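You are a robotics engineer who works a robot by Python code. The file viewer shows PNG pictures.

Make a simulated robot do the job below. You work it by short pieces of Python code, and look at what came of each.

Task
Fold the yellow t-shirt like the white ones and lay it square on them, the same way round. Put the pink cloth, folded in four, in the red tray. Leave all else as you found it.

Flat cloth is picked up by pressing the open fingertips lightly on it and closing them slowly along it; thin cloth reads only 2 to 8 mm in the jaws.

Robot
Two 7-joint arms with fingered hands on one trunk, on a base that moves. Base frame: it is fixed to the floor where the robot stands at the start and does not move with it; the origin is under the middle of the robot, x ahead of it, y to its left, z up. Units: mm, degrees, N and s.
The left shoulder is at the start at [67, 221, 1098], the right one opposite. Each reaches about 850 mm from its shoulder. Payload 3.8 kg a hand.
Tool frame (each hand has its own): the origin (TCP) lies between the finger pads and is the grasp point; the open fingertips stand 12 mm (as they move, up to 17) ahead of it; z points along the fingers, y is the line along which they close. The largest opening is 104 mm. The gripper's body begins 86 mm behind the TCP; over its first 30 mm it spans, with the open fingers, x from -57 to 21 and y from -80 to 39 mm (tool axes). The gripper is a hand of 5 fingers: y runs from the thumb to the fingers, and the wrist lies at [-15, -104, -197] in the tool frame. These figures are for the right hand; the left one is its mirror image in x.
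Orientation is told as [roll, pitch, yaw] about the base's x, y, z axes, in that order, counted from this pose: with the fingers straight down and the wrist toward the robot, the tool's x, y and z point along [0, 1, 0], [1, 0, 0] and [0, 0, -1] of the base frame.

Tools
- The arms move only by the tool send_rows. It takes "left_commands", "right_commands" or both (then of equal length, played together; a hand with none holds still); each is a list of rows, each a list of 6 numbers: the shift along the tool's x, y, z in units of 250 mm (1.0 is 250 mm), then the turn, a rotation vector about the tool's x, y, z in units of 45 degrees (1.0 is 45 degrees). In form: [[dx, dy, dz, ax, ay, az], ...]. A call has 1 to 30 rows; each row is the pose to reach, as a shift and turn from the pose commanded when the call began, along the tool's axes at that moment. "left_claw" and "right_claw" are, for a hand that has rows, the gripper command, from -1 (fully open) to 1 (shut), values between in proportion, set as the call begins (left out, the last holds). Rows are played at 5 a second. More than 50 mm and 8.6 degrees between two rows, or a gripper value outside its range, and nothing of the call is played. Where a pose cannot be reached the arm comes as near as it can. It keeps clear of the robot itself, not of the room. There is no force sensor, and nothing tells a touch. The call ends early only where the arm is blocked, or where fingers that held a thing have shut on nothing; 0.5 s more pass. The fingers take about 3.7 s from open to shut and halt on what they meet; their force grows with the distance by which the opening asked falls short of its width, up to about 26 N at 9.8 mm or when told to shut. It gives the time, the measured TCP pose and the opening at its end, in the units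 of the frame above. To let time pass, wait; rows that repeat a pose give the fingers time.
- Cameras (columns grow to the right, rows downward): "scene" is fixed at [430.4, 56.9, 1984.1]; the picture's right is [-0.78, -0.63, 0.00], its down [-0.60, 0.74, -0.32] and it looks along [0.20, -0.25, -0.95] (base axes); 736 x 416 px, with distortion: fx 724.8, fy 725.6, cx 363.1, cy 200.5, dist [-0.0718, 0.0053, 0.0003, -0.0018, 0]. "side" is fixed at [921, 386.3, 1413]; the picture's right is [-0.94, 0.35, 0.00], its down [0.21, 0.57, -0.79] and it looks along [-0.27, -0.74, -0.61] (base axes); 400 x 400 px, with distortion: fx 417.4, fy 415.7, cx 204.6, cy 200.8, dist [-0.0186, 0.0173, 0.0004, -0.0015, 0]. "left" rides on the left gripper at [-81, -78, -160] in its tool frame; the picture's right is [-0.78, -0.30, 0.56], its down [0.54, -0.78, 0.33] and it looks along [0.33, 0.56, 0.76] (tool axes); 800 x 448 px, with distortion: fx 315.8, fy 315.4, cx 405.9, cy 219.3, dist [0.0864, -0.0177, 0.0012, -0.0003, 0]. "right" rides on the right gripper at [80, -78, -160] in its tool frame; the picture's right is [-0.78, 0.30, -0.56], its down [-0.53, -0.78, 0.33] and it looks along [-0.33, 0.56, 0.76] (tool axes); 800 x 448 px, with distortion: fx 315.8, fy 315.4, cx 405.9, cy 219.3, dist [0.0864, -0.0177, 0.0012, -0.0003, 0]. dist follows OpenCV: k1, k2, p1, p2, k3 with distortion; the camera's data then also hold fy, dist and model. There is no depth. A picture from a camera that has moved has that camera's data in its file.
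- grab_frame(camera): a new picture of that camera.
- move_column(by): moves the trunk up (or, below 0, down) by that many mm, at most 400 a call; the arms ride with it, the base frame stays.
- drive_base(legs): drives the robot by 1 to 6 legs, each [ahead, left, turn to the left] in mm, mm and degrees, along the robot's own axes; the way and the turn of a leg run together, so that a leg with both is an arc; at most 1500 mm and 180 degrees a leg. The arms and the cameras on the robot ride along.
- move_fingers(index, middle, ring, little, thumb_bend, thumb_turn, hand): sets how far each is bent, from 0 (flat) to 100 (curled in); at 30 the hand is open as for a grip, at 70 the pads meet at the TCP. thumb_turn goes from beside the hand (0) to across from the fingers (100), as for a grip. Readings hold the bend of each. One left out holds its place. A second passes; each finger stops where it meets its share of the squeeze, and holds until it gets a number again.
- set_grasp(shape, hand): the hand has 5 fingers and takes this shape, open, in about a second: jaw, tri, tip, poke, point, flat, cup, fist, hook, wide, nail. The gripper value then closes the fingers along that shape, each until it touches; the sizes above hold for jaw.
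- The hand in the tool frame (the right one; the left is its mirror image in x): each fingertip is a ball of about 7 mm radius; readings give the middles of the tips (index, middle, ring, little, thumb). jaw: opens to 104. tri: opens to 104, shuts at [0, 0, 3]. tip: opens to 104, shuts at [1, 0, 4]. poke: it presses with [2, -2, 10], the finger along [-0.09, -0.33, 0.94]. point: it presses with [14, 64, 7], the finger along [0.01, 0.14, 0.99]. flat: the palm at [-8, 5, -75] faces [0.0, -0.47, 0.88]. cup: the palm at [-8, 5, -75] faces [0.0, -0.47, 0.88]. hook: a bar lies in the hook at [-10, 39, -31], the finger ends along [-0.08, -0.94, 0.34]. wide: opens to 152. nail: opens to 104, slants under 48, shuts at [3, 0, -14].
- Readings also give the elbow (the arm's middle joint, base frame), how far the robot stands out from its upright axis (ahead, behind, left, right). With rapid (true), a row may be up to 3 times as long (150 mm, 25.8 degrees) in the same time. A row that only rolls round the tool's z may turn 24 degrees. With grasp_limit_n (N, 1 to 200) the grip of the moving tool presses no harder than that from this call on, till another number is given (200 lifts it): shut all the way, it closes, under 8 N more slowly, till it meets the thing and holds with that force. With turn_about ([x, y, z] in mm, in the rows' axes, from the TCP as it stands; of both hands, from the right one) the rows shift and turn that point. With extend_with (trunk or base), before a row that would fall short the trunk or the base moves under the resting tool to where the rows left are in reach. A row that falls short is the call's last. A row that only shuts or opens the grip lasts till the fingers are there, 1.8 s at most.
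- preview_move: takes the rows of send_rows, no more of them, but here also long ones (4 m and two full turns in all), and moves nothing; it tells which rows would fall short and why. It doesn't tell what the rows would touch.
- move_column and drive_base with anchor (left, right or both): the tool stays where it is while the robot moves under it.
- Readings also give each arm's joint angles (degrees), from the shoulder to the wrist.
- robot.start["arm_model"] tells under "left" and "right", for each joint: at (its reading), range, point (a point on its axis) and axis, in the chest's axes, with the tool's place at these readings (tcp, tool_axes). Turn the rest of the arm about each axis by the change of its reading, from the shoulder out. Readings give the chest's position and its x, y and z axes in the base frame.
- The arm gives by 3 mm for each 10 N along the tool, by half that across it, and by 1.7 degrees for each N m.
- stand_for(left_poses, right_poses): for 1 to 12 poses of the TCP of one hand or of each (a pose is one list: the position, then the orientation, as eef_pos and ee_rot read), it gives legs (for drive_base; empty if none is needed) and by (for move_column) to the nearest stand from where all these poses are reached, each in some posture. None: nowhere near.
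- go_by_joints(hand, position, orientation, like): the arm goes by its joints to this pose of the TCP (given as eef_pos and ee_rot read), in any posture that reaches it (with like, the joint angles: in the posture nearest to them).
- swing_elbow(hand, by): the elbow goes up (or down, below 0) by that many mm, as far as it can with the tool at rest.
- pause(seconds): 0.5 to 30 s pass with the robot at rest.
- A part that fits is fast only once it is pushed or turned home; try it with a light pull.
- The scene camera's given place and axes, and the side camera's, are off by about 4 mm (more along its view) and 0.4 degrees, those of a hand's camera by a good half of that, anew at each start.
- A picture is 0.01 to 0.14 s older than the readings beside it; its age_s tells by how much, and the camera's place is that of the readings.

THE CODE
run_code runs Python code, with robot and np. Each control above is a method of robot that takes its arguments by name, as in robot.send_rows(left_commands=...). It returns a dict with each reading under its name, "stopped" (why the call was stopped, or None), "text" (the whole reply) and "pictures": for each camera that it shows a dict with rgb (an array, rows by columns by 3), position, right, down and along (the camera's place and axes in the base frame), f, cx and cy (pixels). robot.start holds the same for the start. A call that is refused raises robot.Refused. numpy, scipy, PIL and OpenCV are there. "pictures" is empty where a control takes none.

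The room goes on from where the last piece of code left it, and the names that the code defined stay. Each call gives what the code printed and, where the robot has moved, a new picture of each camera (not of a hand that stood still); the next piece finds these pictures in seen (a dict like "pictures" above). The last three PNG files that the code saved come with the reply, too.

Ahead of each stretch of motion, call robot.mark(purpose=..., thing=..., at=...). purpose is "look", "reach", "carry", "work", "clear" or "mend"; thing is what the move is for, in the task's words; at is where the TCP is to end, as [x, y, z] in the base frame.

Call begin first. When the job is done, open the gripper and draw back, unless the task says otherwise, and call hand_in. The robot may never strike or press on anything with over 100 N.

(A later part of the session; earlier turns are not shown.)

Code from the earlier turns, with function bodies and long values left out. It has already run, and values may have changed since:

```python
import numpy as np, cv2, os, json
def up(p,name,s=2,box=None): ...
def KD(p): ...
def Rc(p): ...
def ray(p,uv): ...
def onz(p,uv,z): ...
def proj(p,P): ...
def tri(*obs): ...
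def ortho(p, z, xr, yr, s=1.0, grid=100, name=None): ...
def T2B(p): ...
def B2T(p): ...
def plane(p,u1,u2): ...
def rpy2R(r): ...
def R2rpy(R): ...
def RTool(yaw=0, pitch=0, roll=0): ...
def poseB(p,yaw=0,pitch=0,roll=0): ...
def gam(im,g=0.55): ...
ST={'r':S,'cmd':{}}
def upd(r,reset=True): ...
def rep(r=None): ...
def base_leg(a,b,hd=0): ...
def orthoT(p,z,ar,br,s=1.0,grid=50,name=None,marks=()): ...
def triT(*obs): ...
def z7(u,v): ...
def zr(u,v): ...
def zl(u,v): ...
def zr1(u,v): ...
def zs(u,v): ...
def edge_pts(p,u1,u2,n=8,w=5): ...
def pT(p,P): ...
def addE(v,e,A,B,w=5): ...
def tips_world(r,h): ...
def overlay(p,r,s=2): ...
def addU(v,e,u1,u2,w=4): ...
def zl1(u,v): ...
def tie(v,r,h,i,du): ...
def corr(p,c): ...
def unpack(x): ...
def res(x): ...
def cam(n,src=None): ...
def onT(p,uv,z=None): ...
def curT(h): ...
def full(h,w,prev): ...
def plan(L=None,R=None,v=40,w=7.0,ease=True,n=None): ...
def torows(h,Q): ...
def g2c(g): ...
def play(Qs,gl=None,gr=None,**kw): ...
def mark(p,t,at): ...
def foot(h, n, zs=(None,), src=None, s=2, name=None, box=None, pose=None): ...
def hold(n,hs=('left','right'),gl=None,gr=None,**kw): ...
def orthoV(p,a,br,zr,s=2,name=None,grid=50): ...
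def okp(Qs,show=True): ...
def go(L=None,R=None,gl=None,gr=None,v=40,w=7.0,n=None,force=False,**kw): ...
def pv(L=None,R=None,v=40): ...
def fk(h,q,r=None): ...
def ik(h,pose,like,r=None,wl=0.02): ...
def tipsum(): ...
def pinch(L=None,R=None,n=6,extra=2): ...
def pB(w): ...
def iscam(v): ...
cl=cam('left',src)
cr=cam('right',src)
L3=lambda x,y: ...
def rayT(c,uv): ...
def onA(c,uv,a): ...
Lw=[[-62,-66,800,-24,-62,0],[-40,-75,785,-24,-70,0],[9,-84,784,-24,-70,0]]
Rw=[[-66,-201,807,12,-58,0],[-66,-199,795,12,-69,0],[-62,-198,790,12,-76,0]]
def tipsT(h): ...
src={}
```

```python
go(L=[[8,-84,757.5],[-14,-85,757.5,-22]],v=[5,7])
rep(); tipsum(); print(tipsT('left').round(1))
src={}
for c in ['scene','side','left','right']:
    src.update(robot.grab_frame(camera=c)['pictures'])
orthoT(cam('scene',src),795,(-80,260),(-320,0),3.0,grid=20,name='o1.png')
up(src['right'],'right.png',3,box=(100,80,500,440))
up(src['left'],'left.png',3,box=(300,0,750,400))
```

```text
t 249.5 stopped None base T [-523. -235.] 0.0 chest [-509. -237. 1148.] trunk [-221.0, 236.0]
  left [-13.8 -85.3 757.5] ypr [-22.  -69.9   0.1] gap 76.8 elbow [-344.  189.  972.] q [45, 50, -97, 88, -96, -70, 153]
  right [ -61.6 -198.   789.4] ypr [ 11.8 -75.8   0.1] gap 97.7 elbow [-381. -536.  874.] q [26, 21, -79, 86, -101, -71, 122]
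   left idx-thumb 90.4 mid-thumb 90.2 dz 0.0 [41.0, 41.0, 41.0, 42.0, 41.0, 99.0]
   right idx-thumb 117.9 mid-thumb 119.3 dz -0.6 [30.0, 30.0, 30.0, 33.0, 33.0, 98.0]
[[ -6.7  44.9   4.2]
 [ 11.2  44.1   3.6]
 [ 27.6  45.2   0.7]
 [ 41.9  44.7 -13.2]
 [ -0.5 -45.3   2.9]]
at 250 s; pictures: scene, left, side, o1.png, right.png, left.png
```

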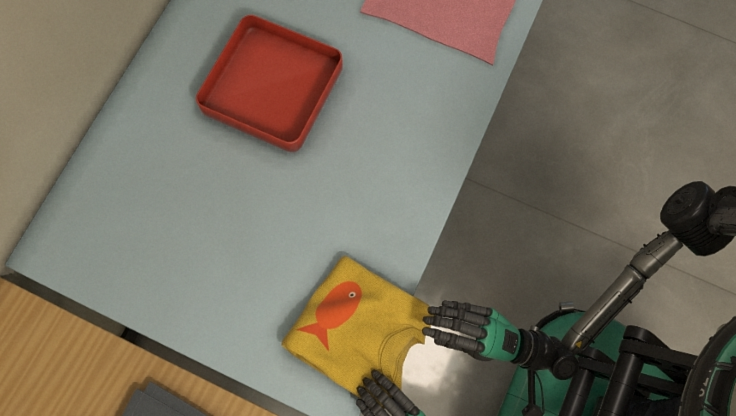

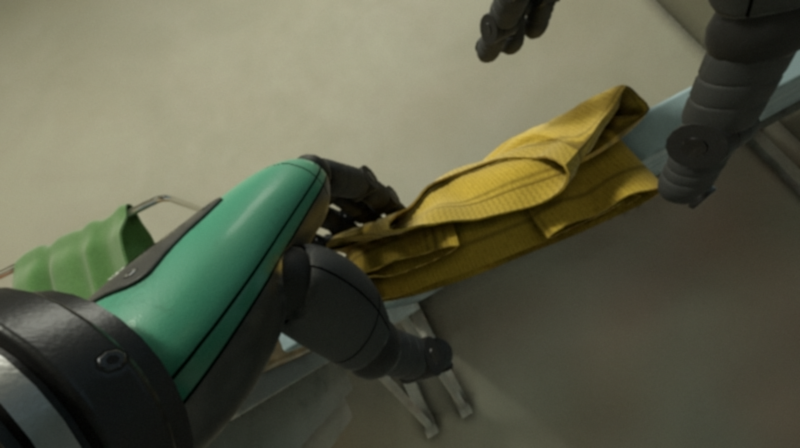

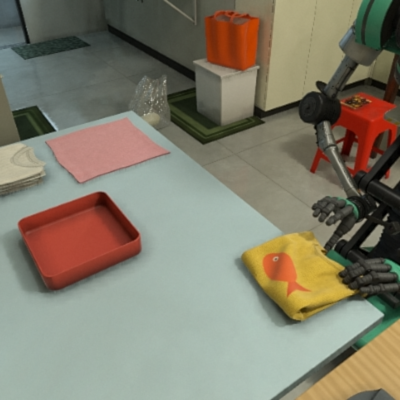

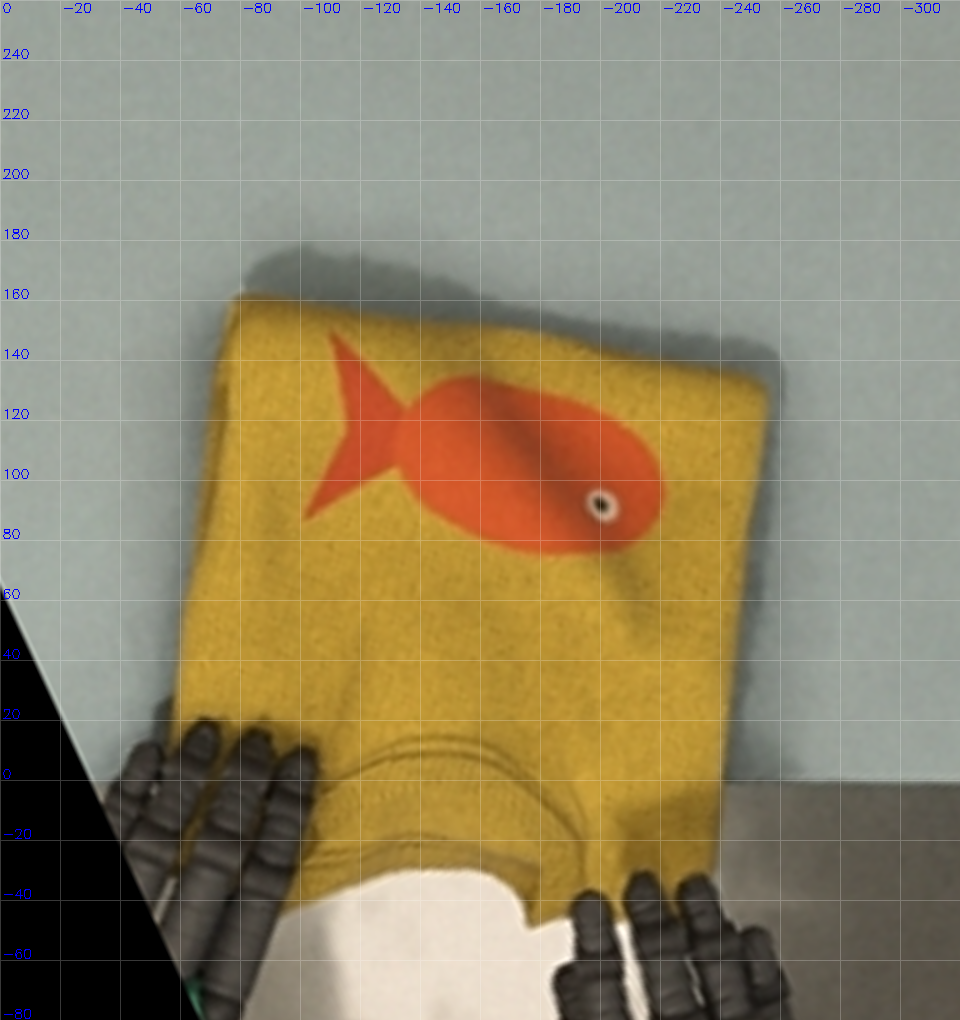

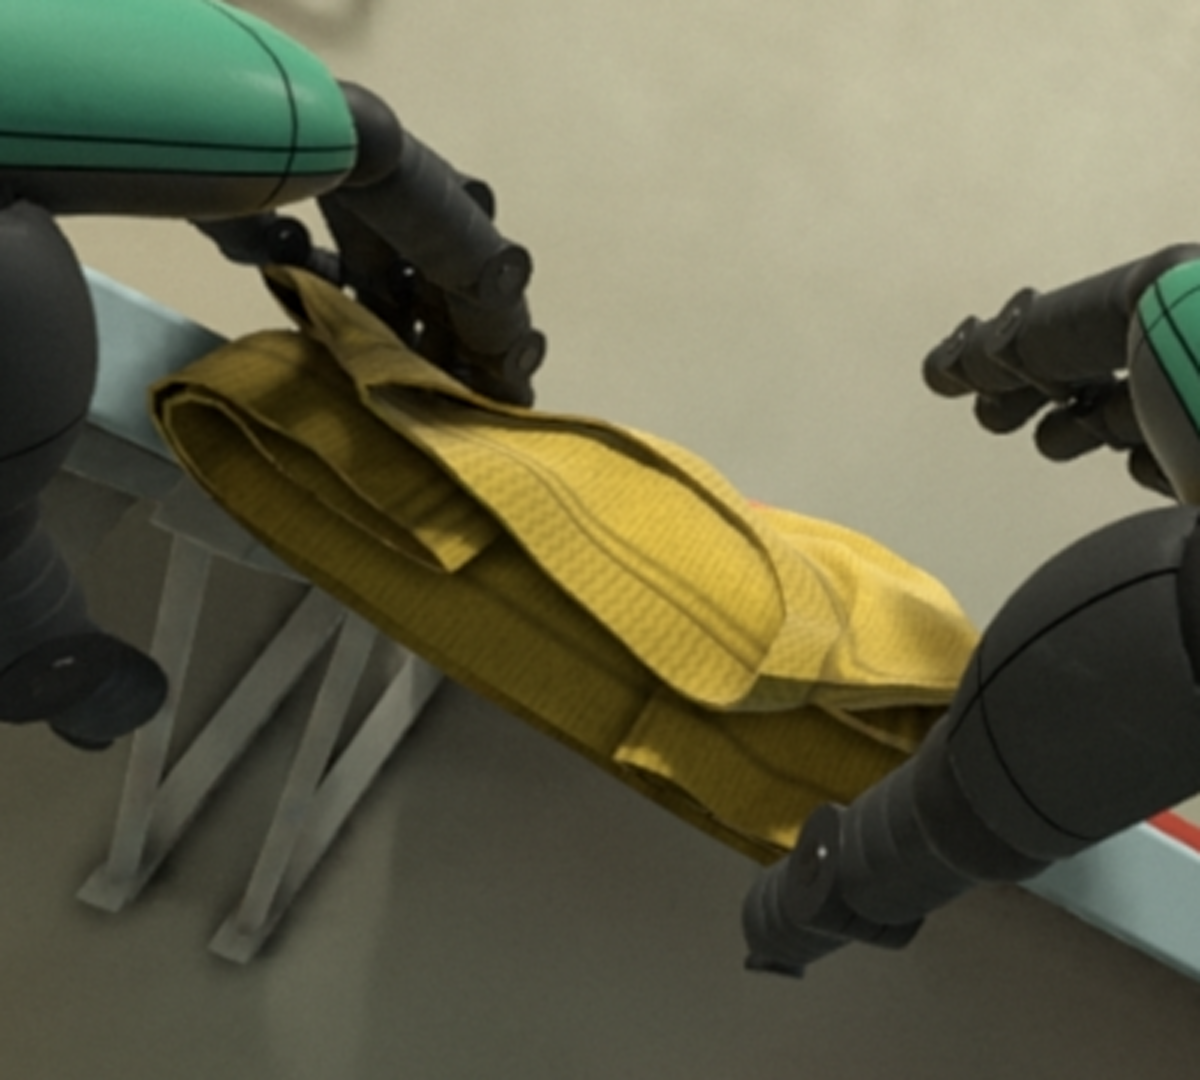

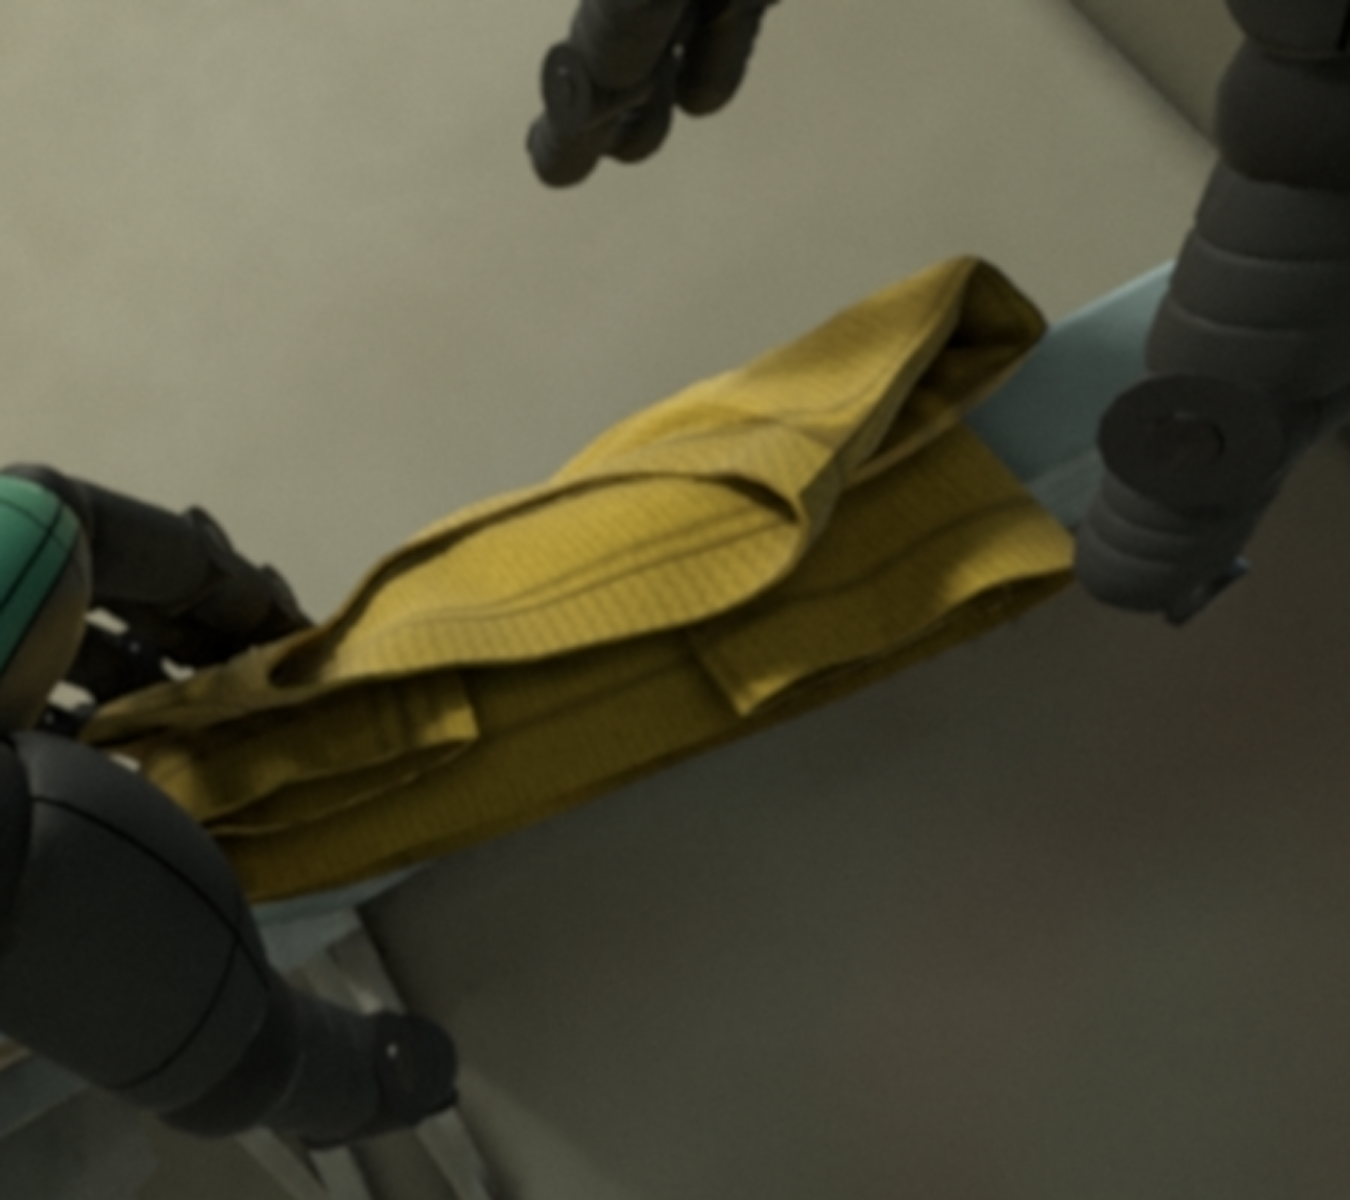

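```python
cl=cam('left',src); cr=cam('right',src)
Lx=lambda x,y:(300+x/3,y/3); Rx=lambda x,y:(100+x/3,80+y/3)
pts={'flapLtip':(Lx(476,738),Rx(452,571)),'flapRtip':(Lx(745,714),Rx(615,755)),'neckL':(Lx(272,685),Rx(368,392)),'neckR':(Lx(800,515),Rx(755,678)),'shL':(Lx(82,738),Rx(268,268))}
for k,(a,b) in pts.items(): print(k,triT((cl,a),(cr,b)))
# hem lower edge: match by epipolar search
El=np.array([Lx(*p) for p in [(255,903),(350,885),(440,857),(560,812),(700,755),(850,690),(1000,618),(1075,570)]])
Er=np.array([Rx(*p) for p in [(152,400),(165,445),(205,490),(300,570),(420,655),(560,740),(680,812),(765,863)]])
t=np.linspace(0,len(Er)-1,300); Ei=np.c_[np.interp(t,range(len(Er)),Er[:,0]),np.interp(t,range(len(Er)),Er[:,1])]
for p in El:
    best=sorted([(triT((cl,p),(cr,q))[1][0],tuple(triT((cl,p),(cr,q))[0])) for q in Ei[::3]])[:1]
    print(p.round(0),best)
for a in (-25,-35): print(a,[onA(cl,p,a).round(0)[1:].tolist() for p in El])
for a in (-25,-35): print(a,[onA(cr,p,a).round(0)[1:].tolist() for p in Er])
```

```text
flapLtip (array([ -30., -117.,  759.]), [0.1, 0.1])
flapRtip (array([ -17., -165.,  740.]), [0.0, 0.0])
neckL (array([-49., -90., 781.]), [0.1, 0.1])
neckR (array([ -44., -181.,  765.]), [0.6, 0.6])
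shL (array([-20., -50., 798.]), [0.5, 0.5])
[385. 301.] [(0.2, (np.float64(-16.0), np.float64(-66.0), np.float64(753.0)))]
[417. 295.] [(0.2, (np.float64(-9.0), np.float64(-83.0), np.float64(748.0)))]
[447. 286.] [(0.1, (np.float64(-3.0), np.float64(-102.0), np.float64(744.0)))]
[487. 271.] [(0.1, (np.float64(-6.0), np.float64(-128.0), np.float64(740.0)))]
[533. 252.] [(0.0, (np.float64(-7.0), np.float64(-157.0), np.float64(738.0)))]
[583. 230.] [(0.0, (np.float64(-11.0), np.float64(-187.0), np.float64(735.0)))]
[633. 206.] [(0.5, (np.float64(-38.0), np.float64(-200.0), np.float64(736.0)))]
[658. 190.] [(0.7, (np.float64(-66.0), np.float64(-194.0), np.float64(738.0)))]
-25 [[-68.0, 752.0], [-84.0, 747.0], [-101.0, 744.0], [-124.0, 741.0], [-151.0, 738.0], [-180.0, 736.0], [-209.0, 735.0], [-224.0, 736.0]]
-35 [[-69.0, 752.0], [-85.0, 747.0], [-101.0, 744.0], [-123.0, 741.0], [-148.0, 738.0], [-175.0, 736.0], [-202.0, 735.0], [-217.0, 736.0]]
-25 [[-52.0, 764.0], [-59.0, 758.0], [-70.0, 753.0], [-93.0, 747.0], [-121.0, 742.0], [-153.0, 739.0], [-183.0, 736.0], [-204.0, 735.0]]
-35 [[-57.0, 764.0], [-63.0, 758.0], [-74.0, 753.0], [-95.0, 748.0], [-122.0, 743.0], [-153.0, 740.0], [-181.0, 737.0], [-202.0, 736.0]]
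at 250 s; pictures: none, as the robot has not moved
```

```python
mark('reach','yellow t-shirt, thumbs under the hem',[10,-88,780])
Lw=[[-14,-86,777,-22,-72,0],[-4,-87,779,-21,-74,0],[9,-88,779,-21,-75,0]]
Rw=[[-42,-198,782,12,-78,0],[-15,-198,781,12,-80,0],[8,-198,781,12,-81,0]]
go(Lw,Rw,v=[10,12,10])
rep(); tipsum()
def tipW(h):
    c=curT(h); R=RTool(*c[3:]); p=T2B(c[:3]); return np.array([B2T(p+R@t) for t in tipsT(h)])
print(tipW('left').round(0)); print(tipW('right').round(0))
src={}
for c in ['scene','side','left','right']:
    src.update(robot.grab_frame(camera=c)['pictures'])
up(src['right'],'right.png',2,box=(0,50,550,448))
up(src['left'],'left.png',2,box=(250,0,800,448))
```

```text
t 252.7 stopped None base T [-523. -235.] 0.0 chest [-509. -237. 1149.] trunk [-221.0, 236.0]
  left [  8.9 -88.3 778.9] ypr [-20.6 -74.7  -0.3] gap 74.5 elbow [-333.  178.  970.] q [47, 47, -97, 85, -96, -73, 154]
  right [   8.  -198.1  781.4] ypr [ 10.4 -80.9   1.6] gap 97.7 elbow [-342. -496.  881.] q [33, 13, -78, 67, -105, -73, 135]
   left idx-thumb 90.4 mid-thumb 90.3 dz -0.1 [41.0, 41.0, 41.0, 42.0, 41.0, 99.0]
   right idx-thumb 117.9 mid-thumb 119.3 dz 0.4 [30.0, 30.0, 30.0, 33.0, 33.0, 98.0]
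[[  21. -100.  821.]
 [  27.  -83.  821.]
 [  30.  -67.  822.]
 [  23.  -48.  826.]
 [   0.  -85.  734.]]
[[  19. -189.  838.]
 [  23. -206.  838.]
 [  23. -224.  840.]
 [   8. -243.  837.]
 [   1. -200.  722.]]
at 253 s; pictures: scene, right, left, side, right.png, left.png
```

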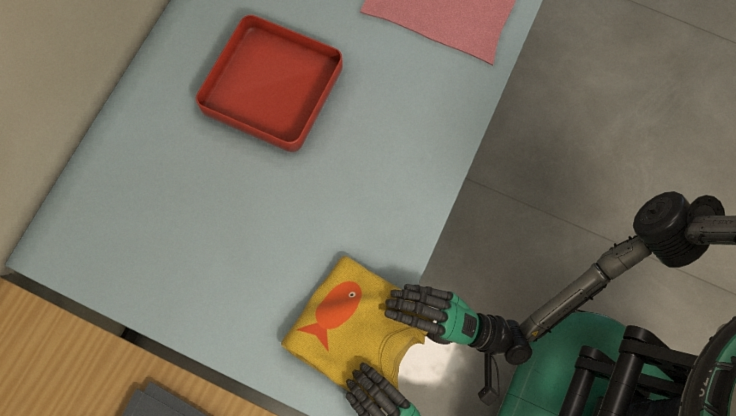

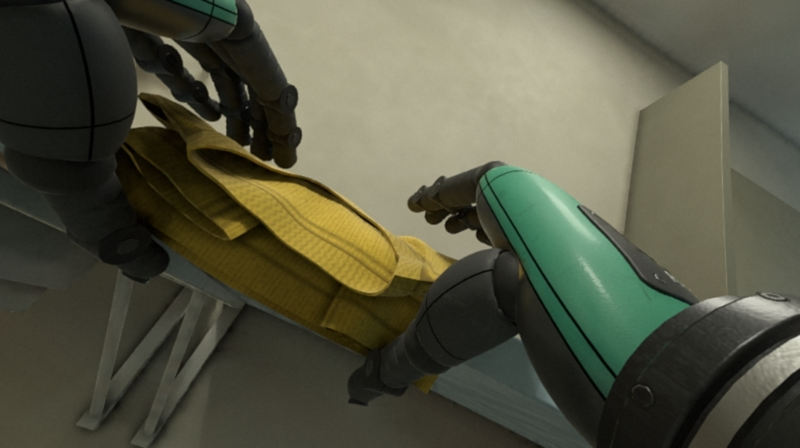

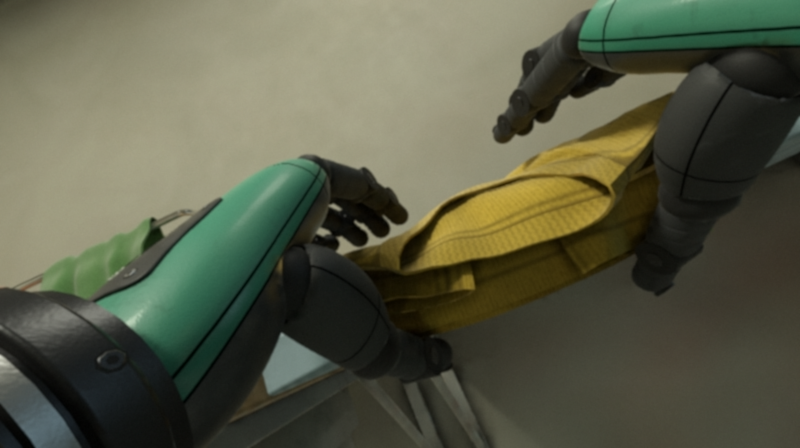

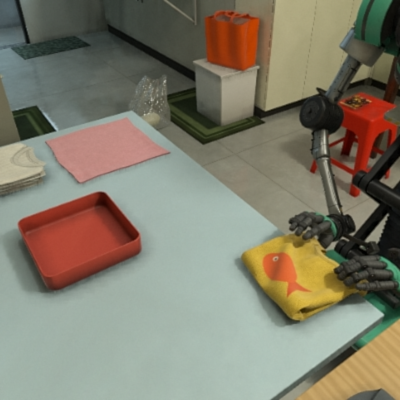

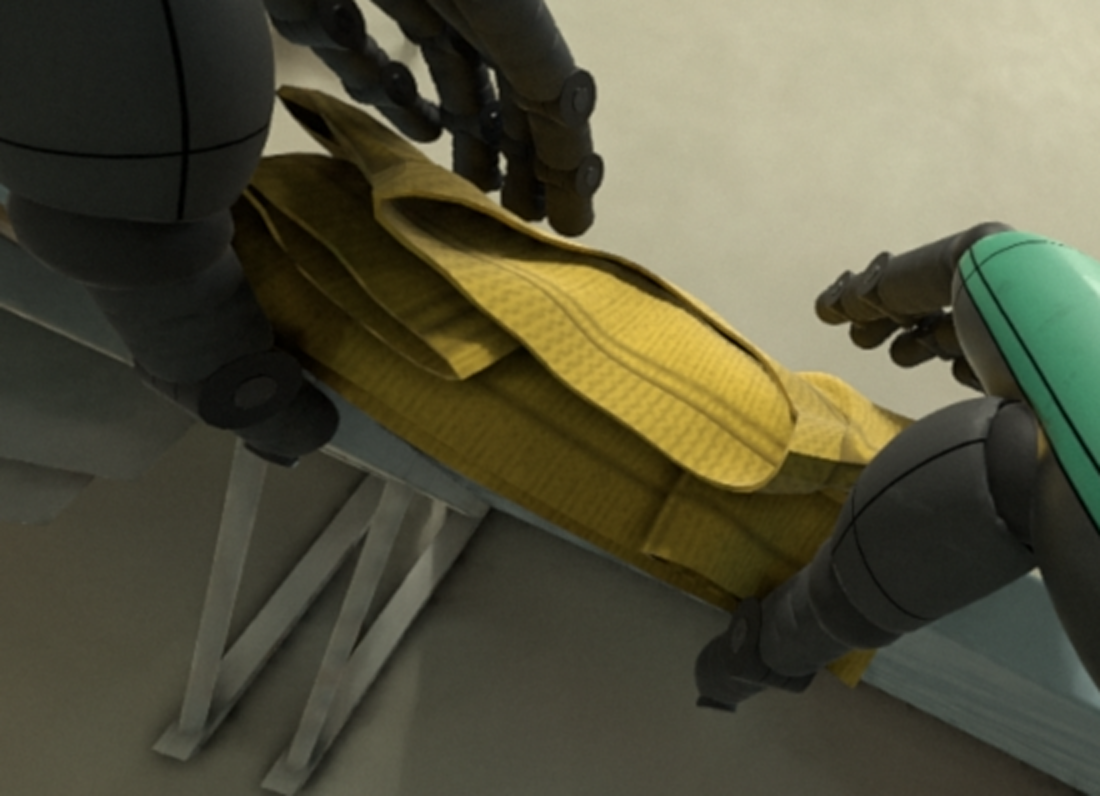

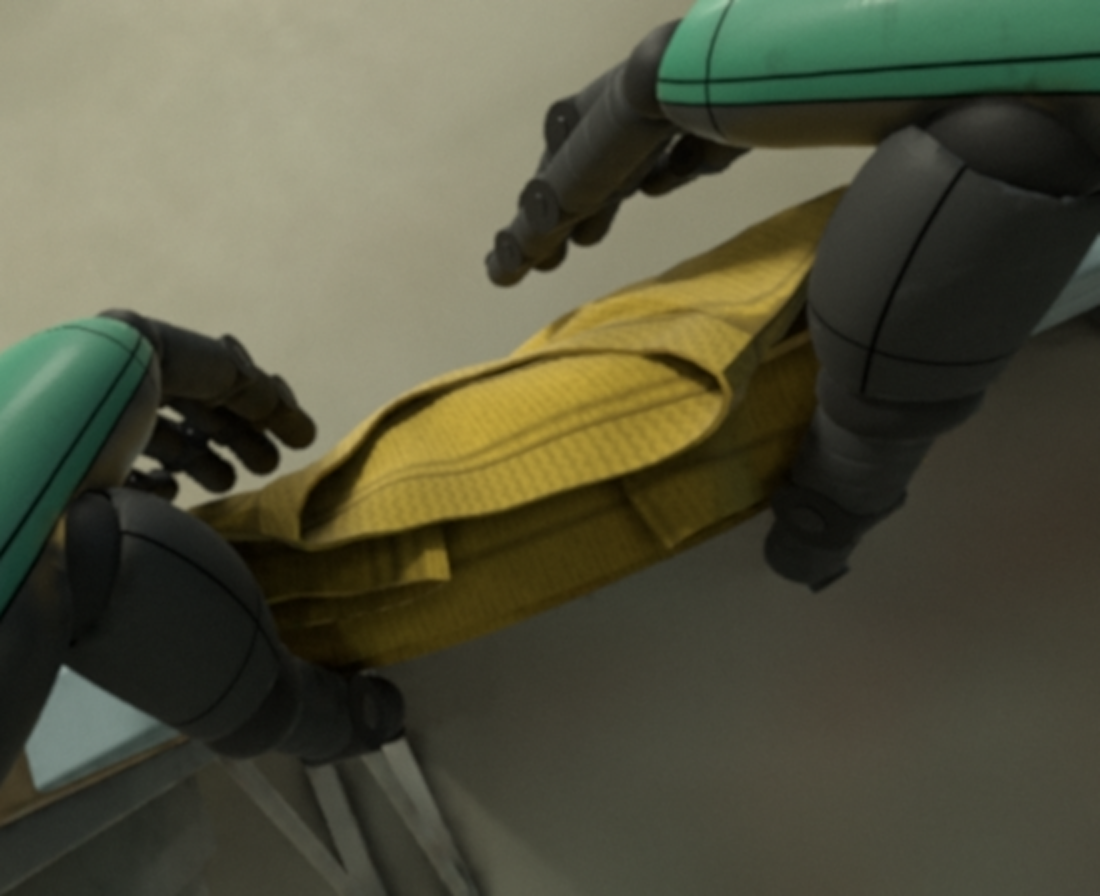

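```python
Lw=[[15,-89,780,-21,-75,0],[14,-89,785],[-4,-88,792],[-14,-87,806]]
Rw=[[14,-198,781,12,-81,0],[13,-198,787],[-6,-198,796],[-19,-198,812]]
go(Lw,Rw,v=[6,5,7,7])
rep(); print(tipW('left').round(0)[[1,4]]); print(tipW('right').round(0)[[1,4]])
src={}
for c in ['scene','side','left','right']:
    src.update(robot.grab_frame(camera=c)['pictures'])
up(src['right'],'right.png',2,box=(0,50,550,448))
up(src['left'],'left.png',2,box=(250,0,800,448))
```

```text
t 258.0 stopped None base T [-523. -235.] 0.0 chest [-509. -237. 1149.] trunk [-221.0, 236.0]
  left [-13.6 -87.4 806.2] ypr [-20.6 -74.7  -0.3] gap 74.5 elbow [-347.  200.  985.] q [47, 53, -96, 95, -95, -72, 149]
  right [ -18.8 -198.   812.1] ypr [ 10.5 -80.8   1.6] gap 97.7 elbow [-356. -523.  880.] q [30, 18, -77, 80, -103, -71, 127]
[[  4. -82. 848.]
 [-23. -84. 761.]]
[[  -4. -206.  869.]
 [ -26. -200.  753.]]
at 259 s; pictures: scene, right, left, side, right.png, left.png
```

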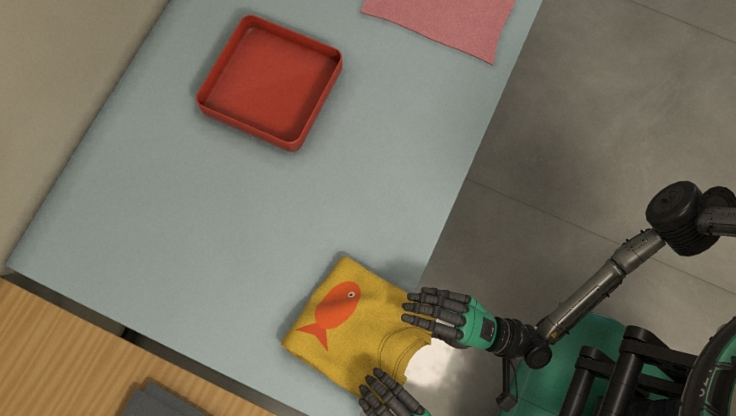

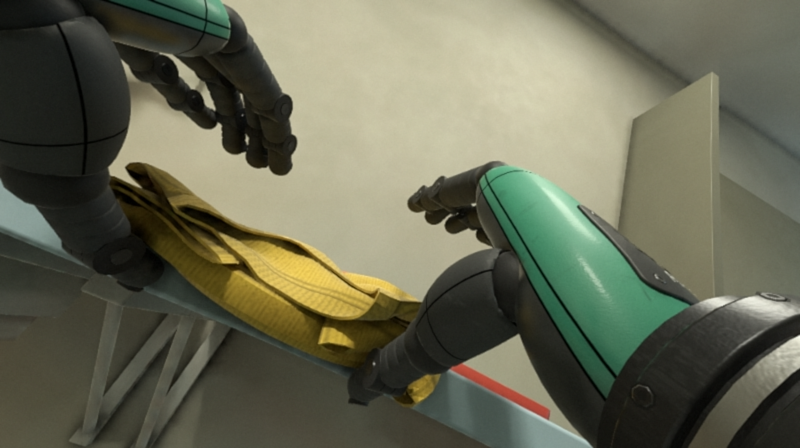

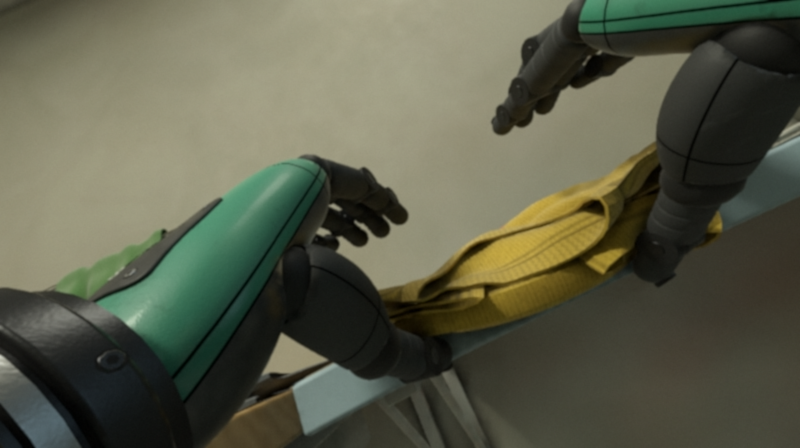

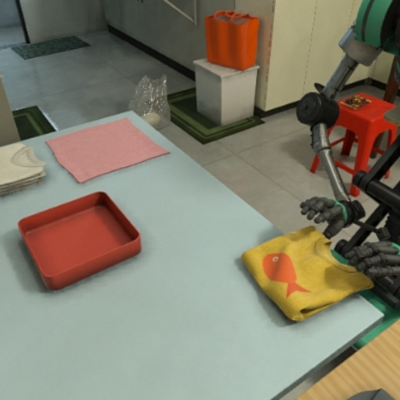

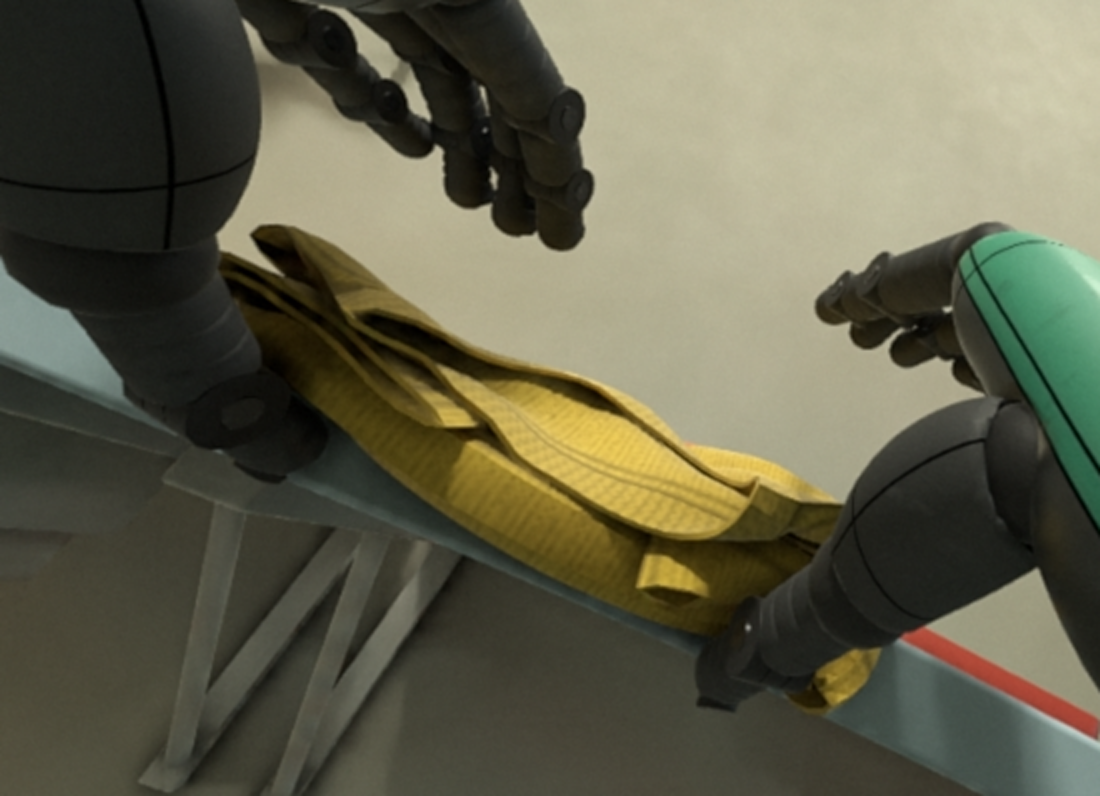

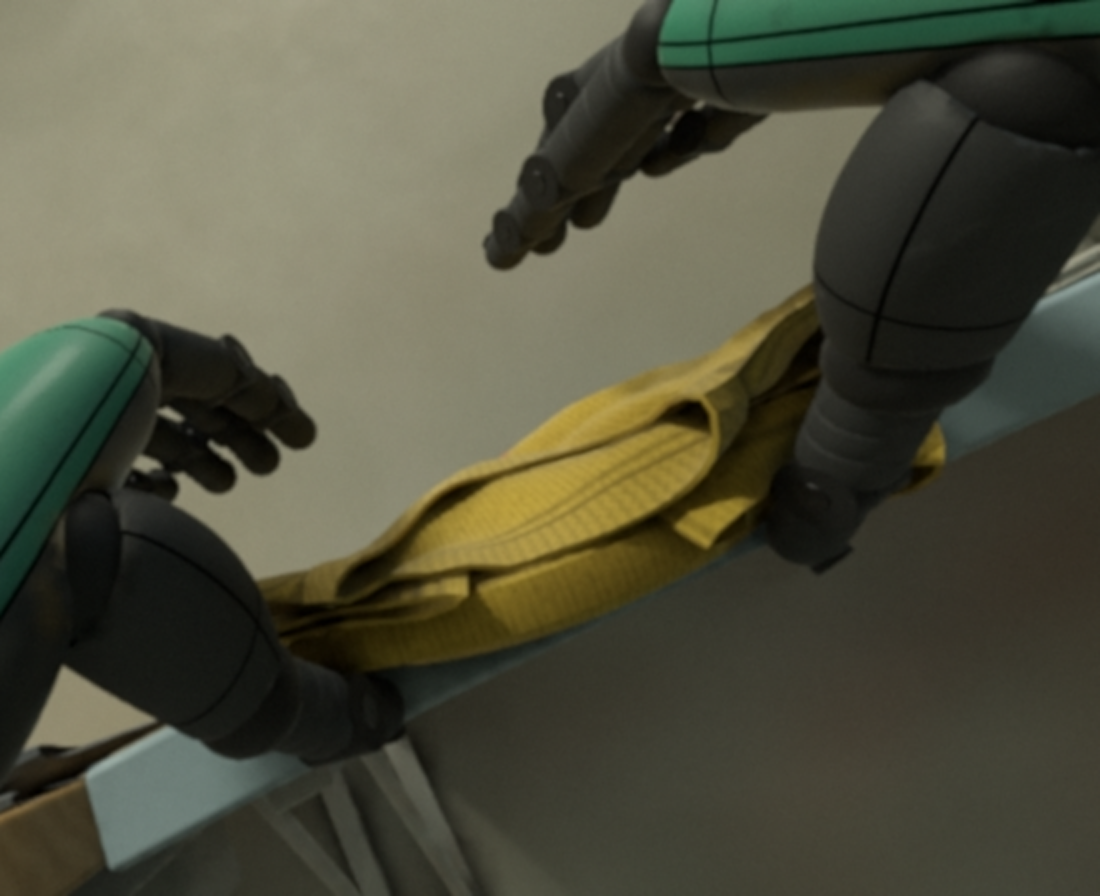

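```python
from PIL import Image
def crop(p,box,s,g=0.7):
    im=p['rgb'][box[1]:box[3],box[0]:box[2]].astype(float)/255
    im=(im**g*255).astype(np.uint8)
    import cv2
    return cv2.resize(im,None,fx=s,fy=s,interpolation=cv2.INTER_CUBIC)
Image.fromarray(crop(src['right'],(80,150,470,420),4,0.6)).save('right.png')
Image.fromarray(crop(src['left'],(370,130,760,400),4,0.55)).save('left.png')
```

```text
at 259 s; pictures: right.png, left.png
```

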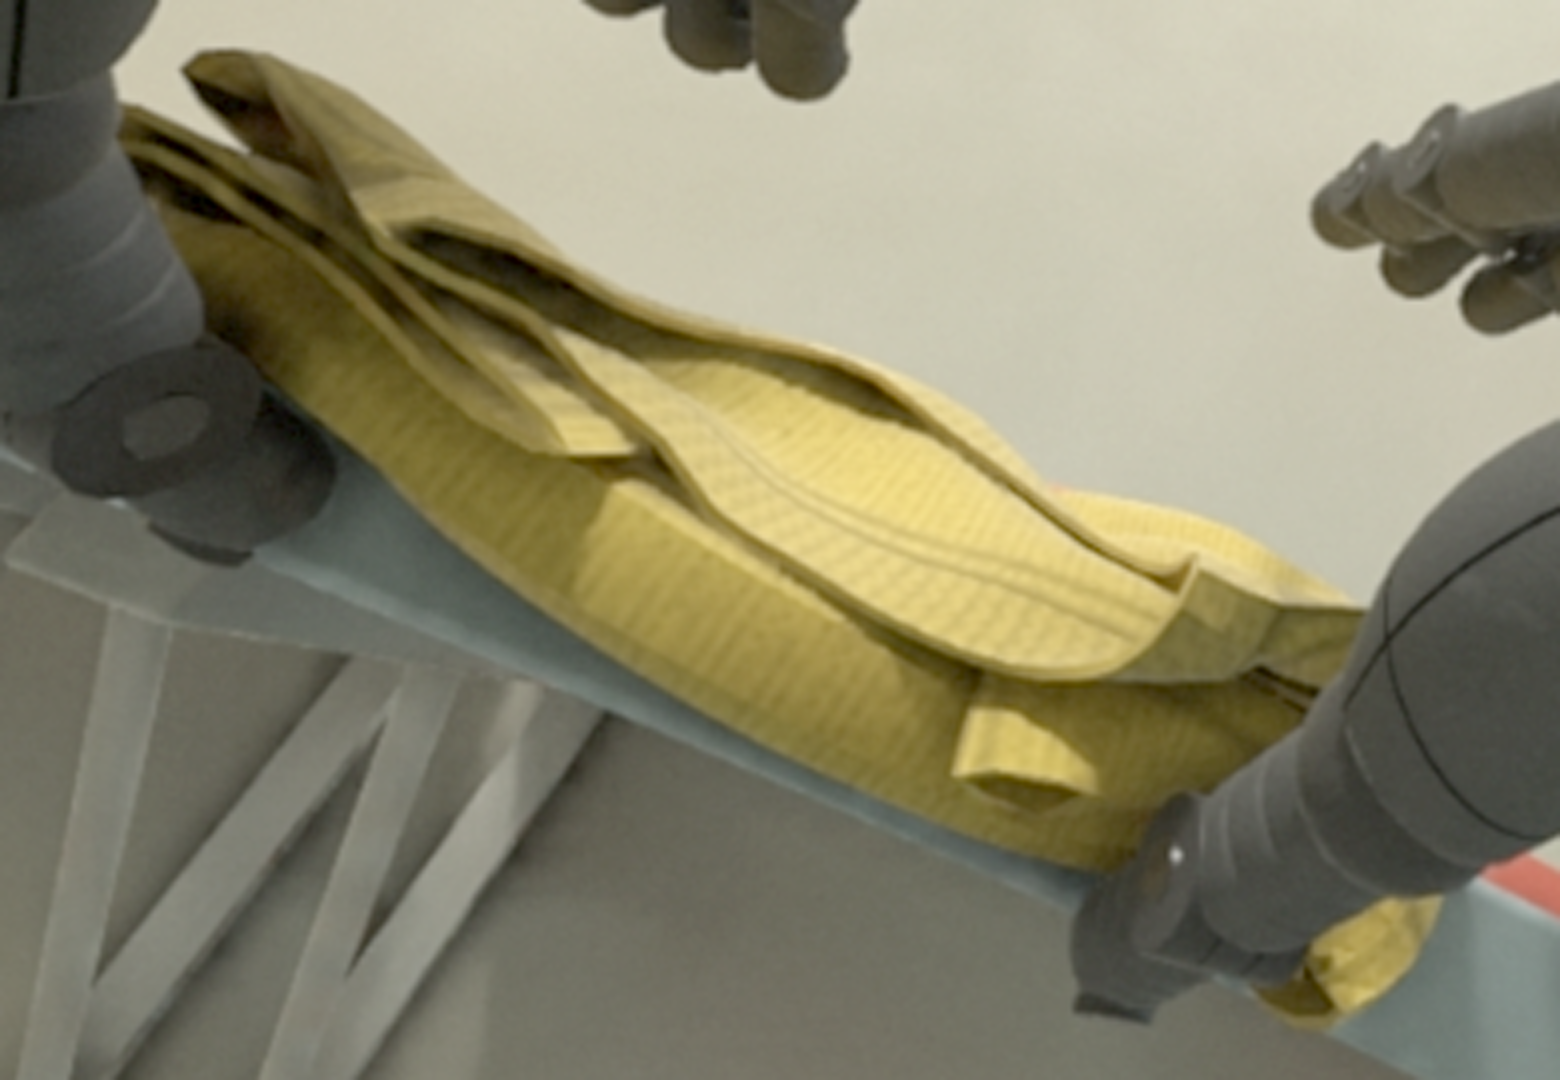

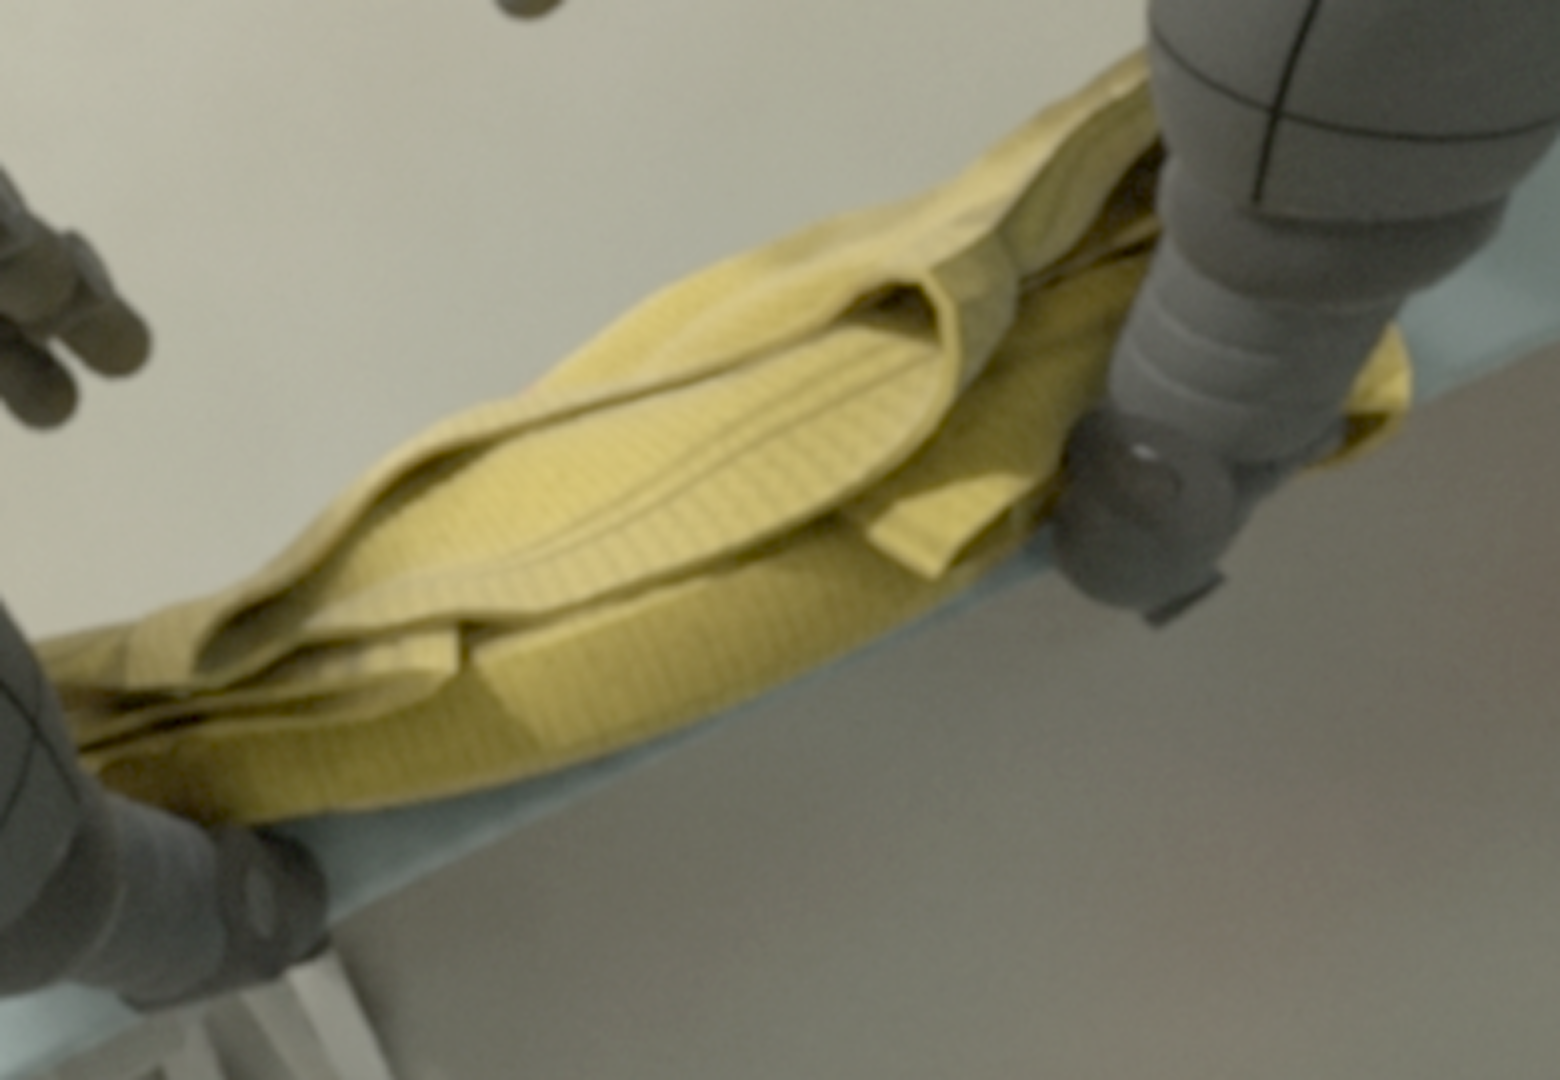

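```python
go([[-29,-85,811]],[[-38,-199,818]],v=5)
rep(); print(tipW('left').round(0)[[1,4]]); print(tipW('right').round(0)[[1,4]])
src={}
for c in ['scene','side','left','right']:
    src.update(robot.grab_frame(camera=c)['pictures'])
Image.fromarray(crop(src['right'],(80,150,470,420),3,0.6)).save('right.png')
Image.fromarray(crop(src['left'],(370,130,760,400),3,0.55)).save('left.png')
```

```text
t 262.2 stopped None base T [-523. -235.] 0.0 chest [-509. -237. 1149.] trunk [-221.0, 236.0]
  left [-28.5 -84.9 811. ] ypr [-20.6 -74.7  -0.3] gap 74.5 elbow [-356.  207.  990.] q [46, 55, -96, 98, -96, -73, 148]
  right [ -37.7 -198.6  818.2] ypr [ 10.5 -80.8   1.5] gap 97.7 elbow [-366. -532.  879.] q [29, 20, -78, 84, -104, -72, 124]
[[-11. -80. 853.]
 [-38. -82. 766.]]
[[ -23. -207.  875.]
 [ -45. -201.  759.]]
at 263 s; pictures: scene, right, left, side, right.png, left.png
```

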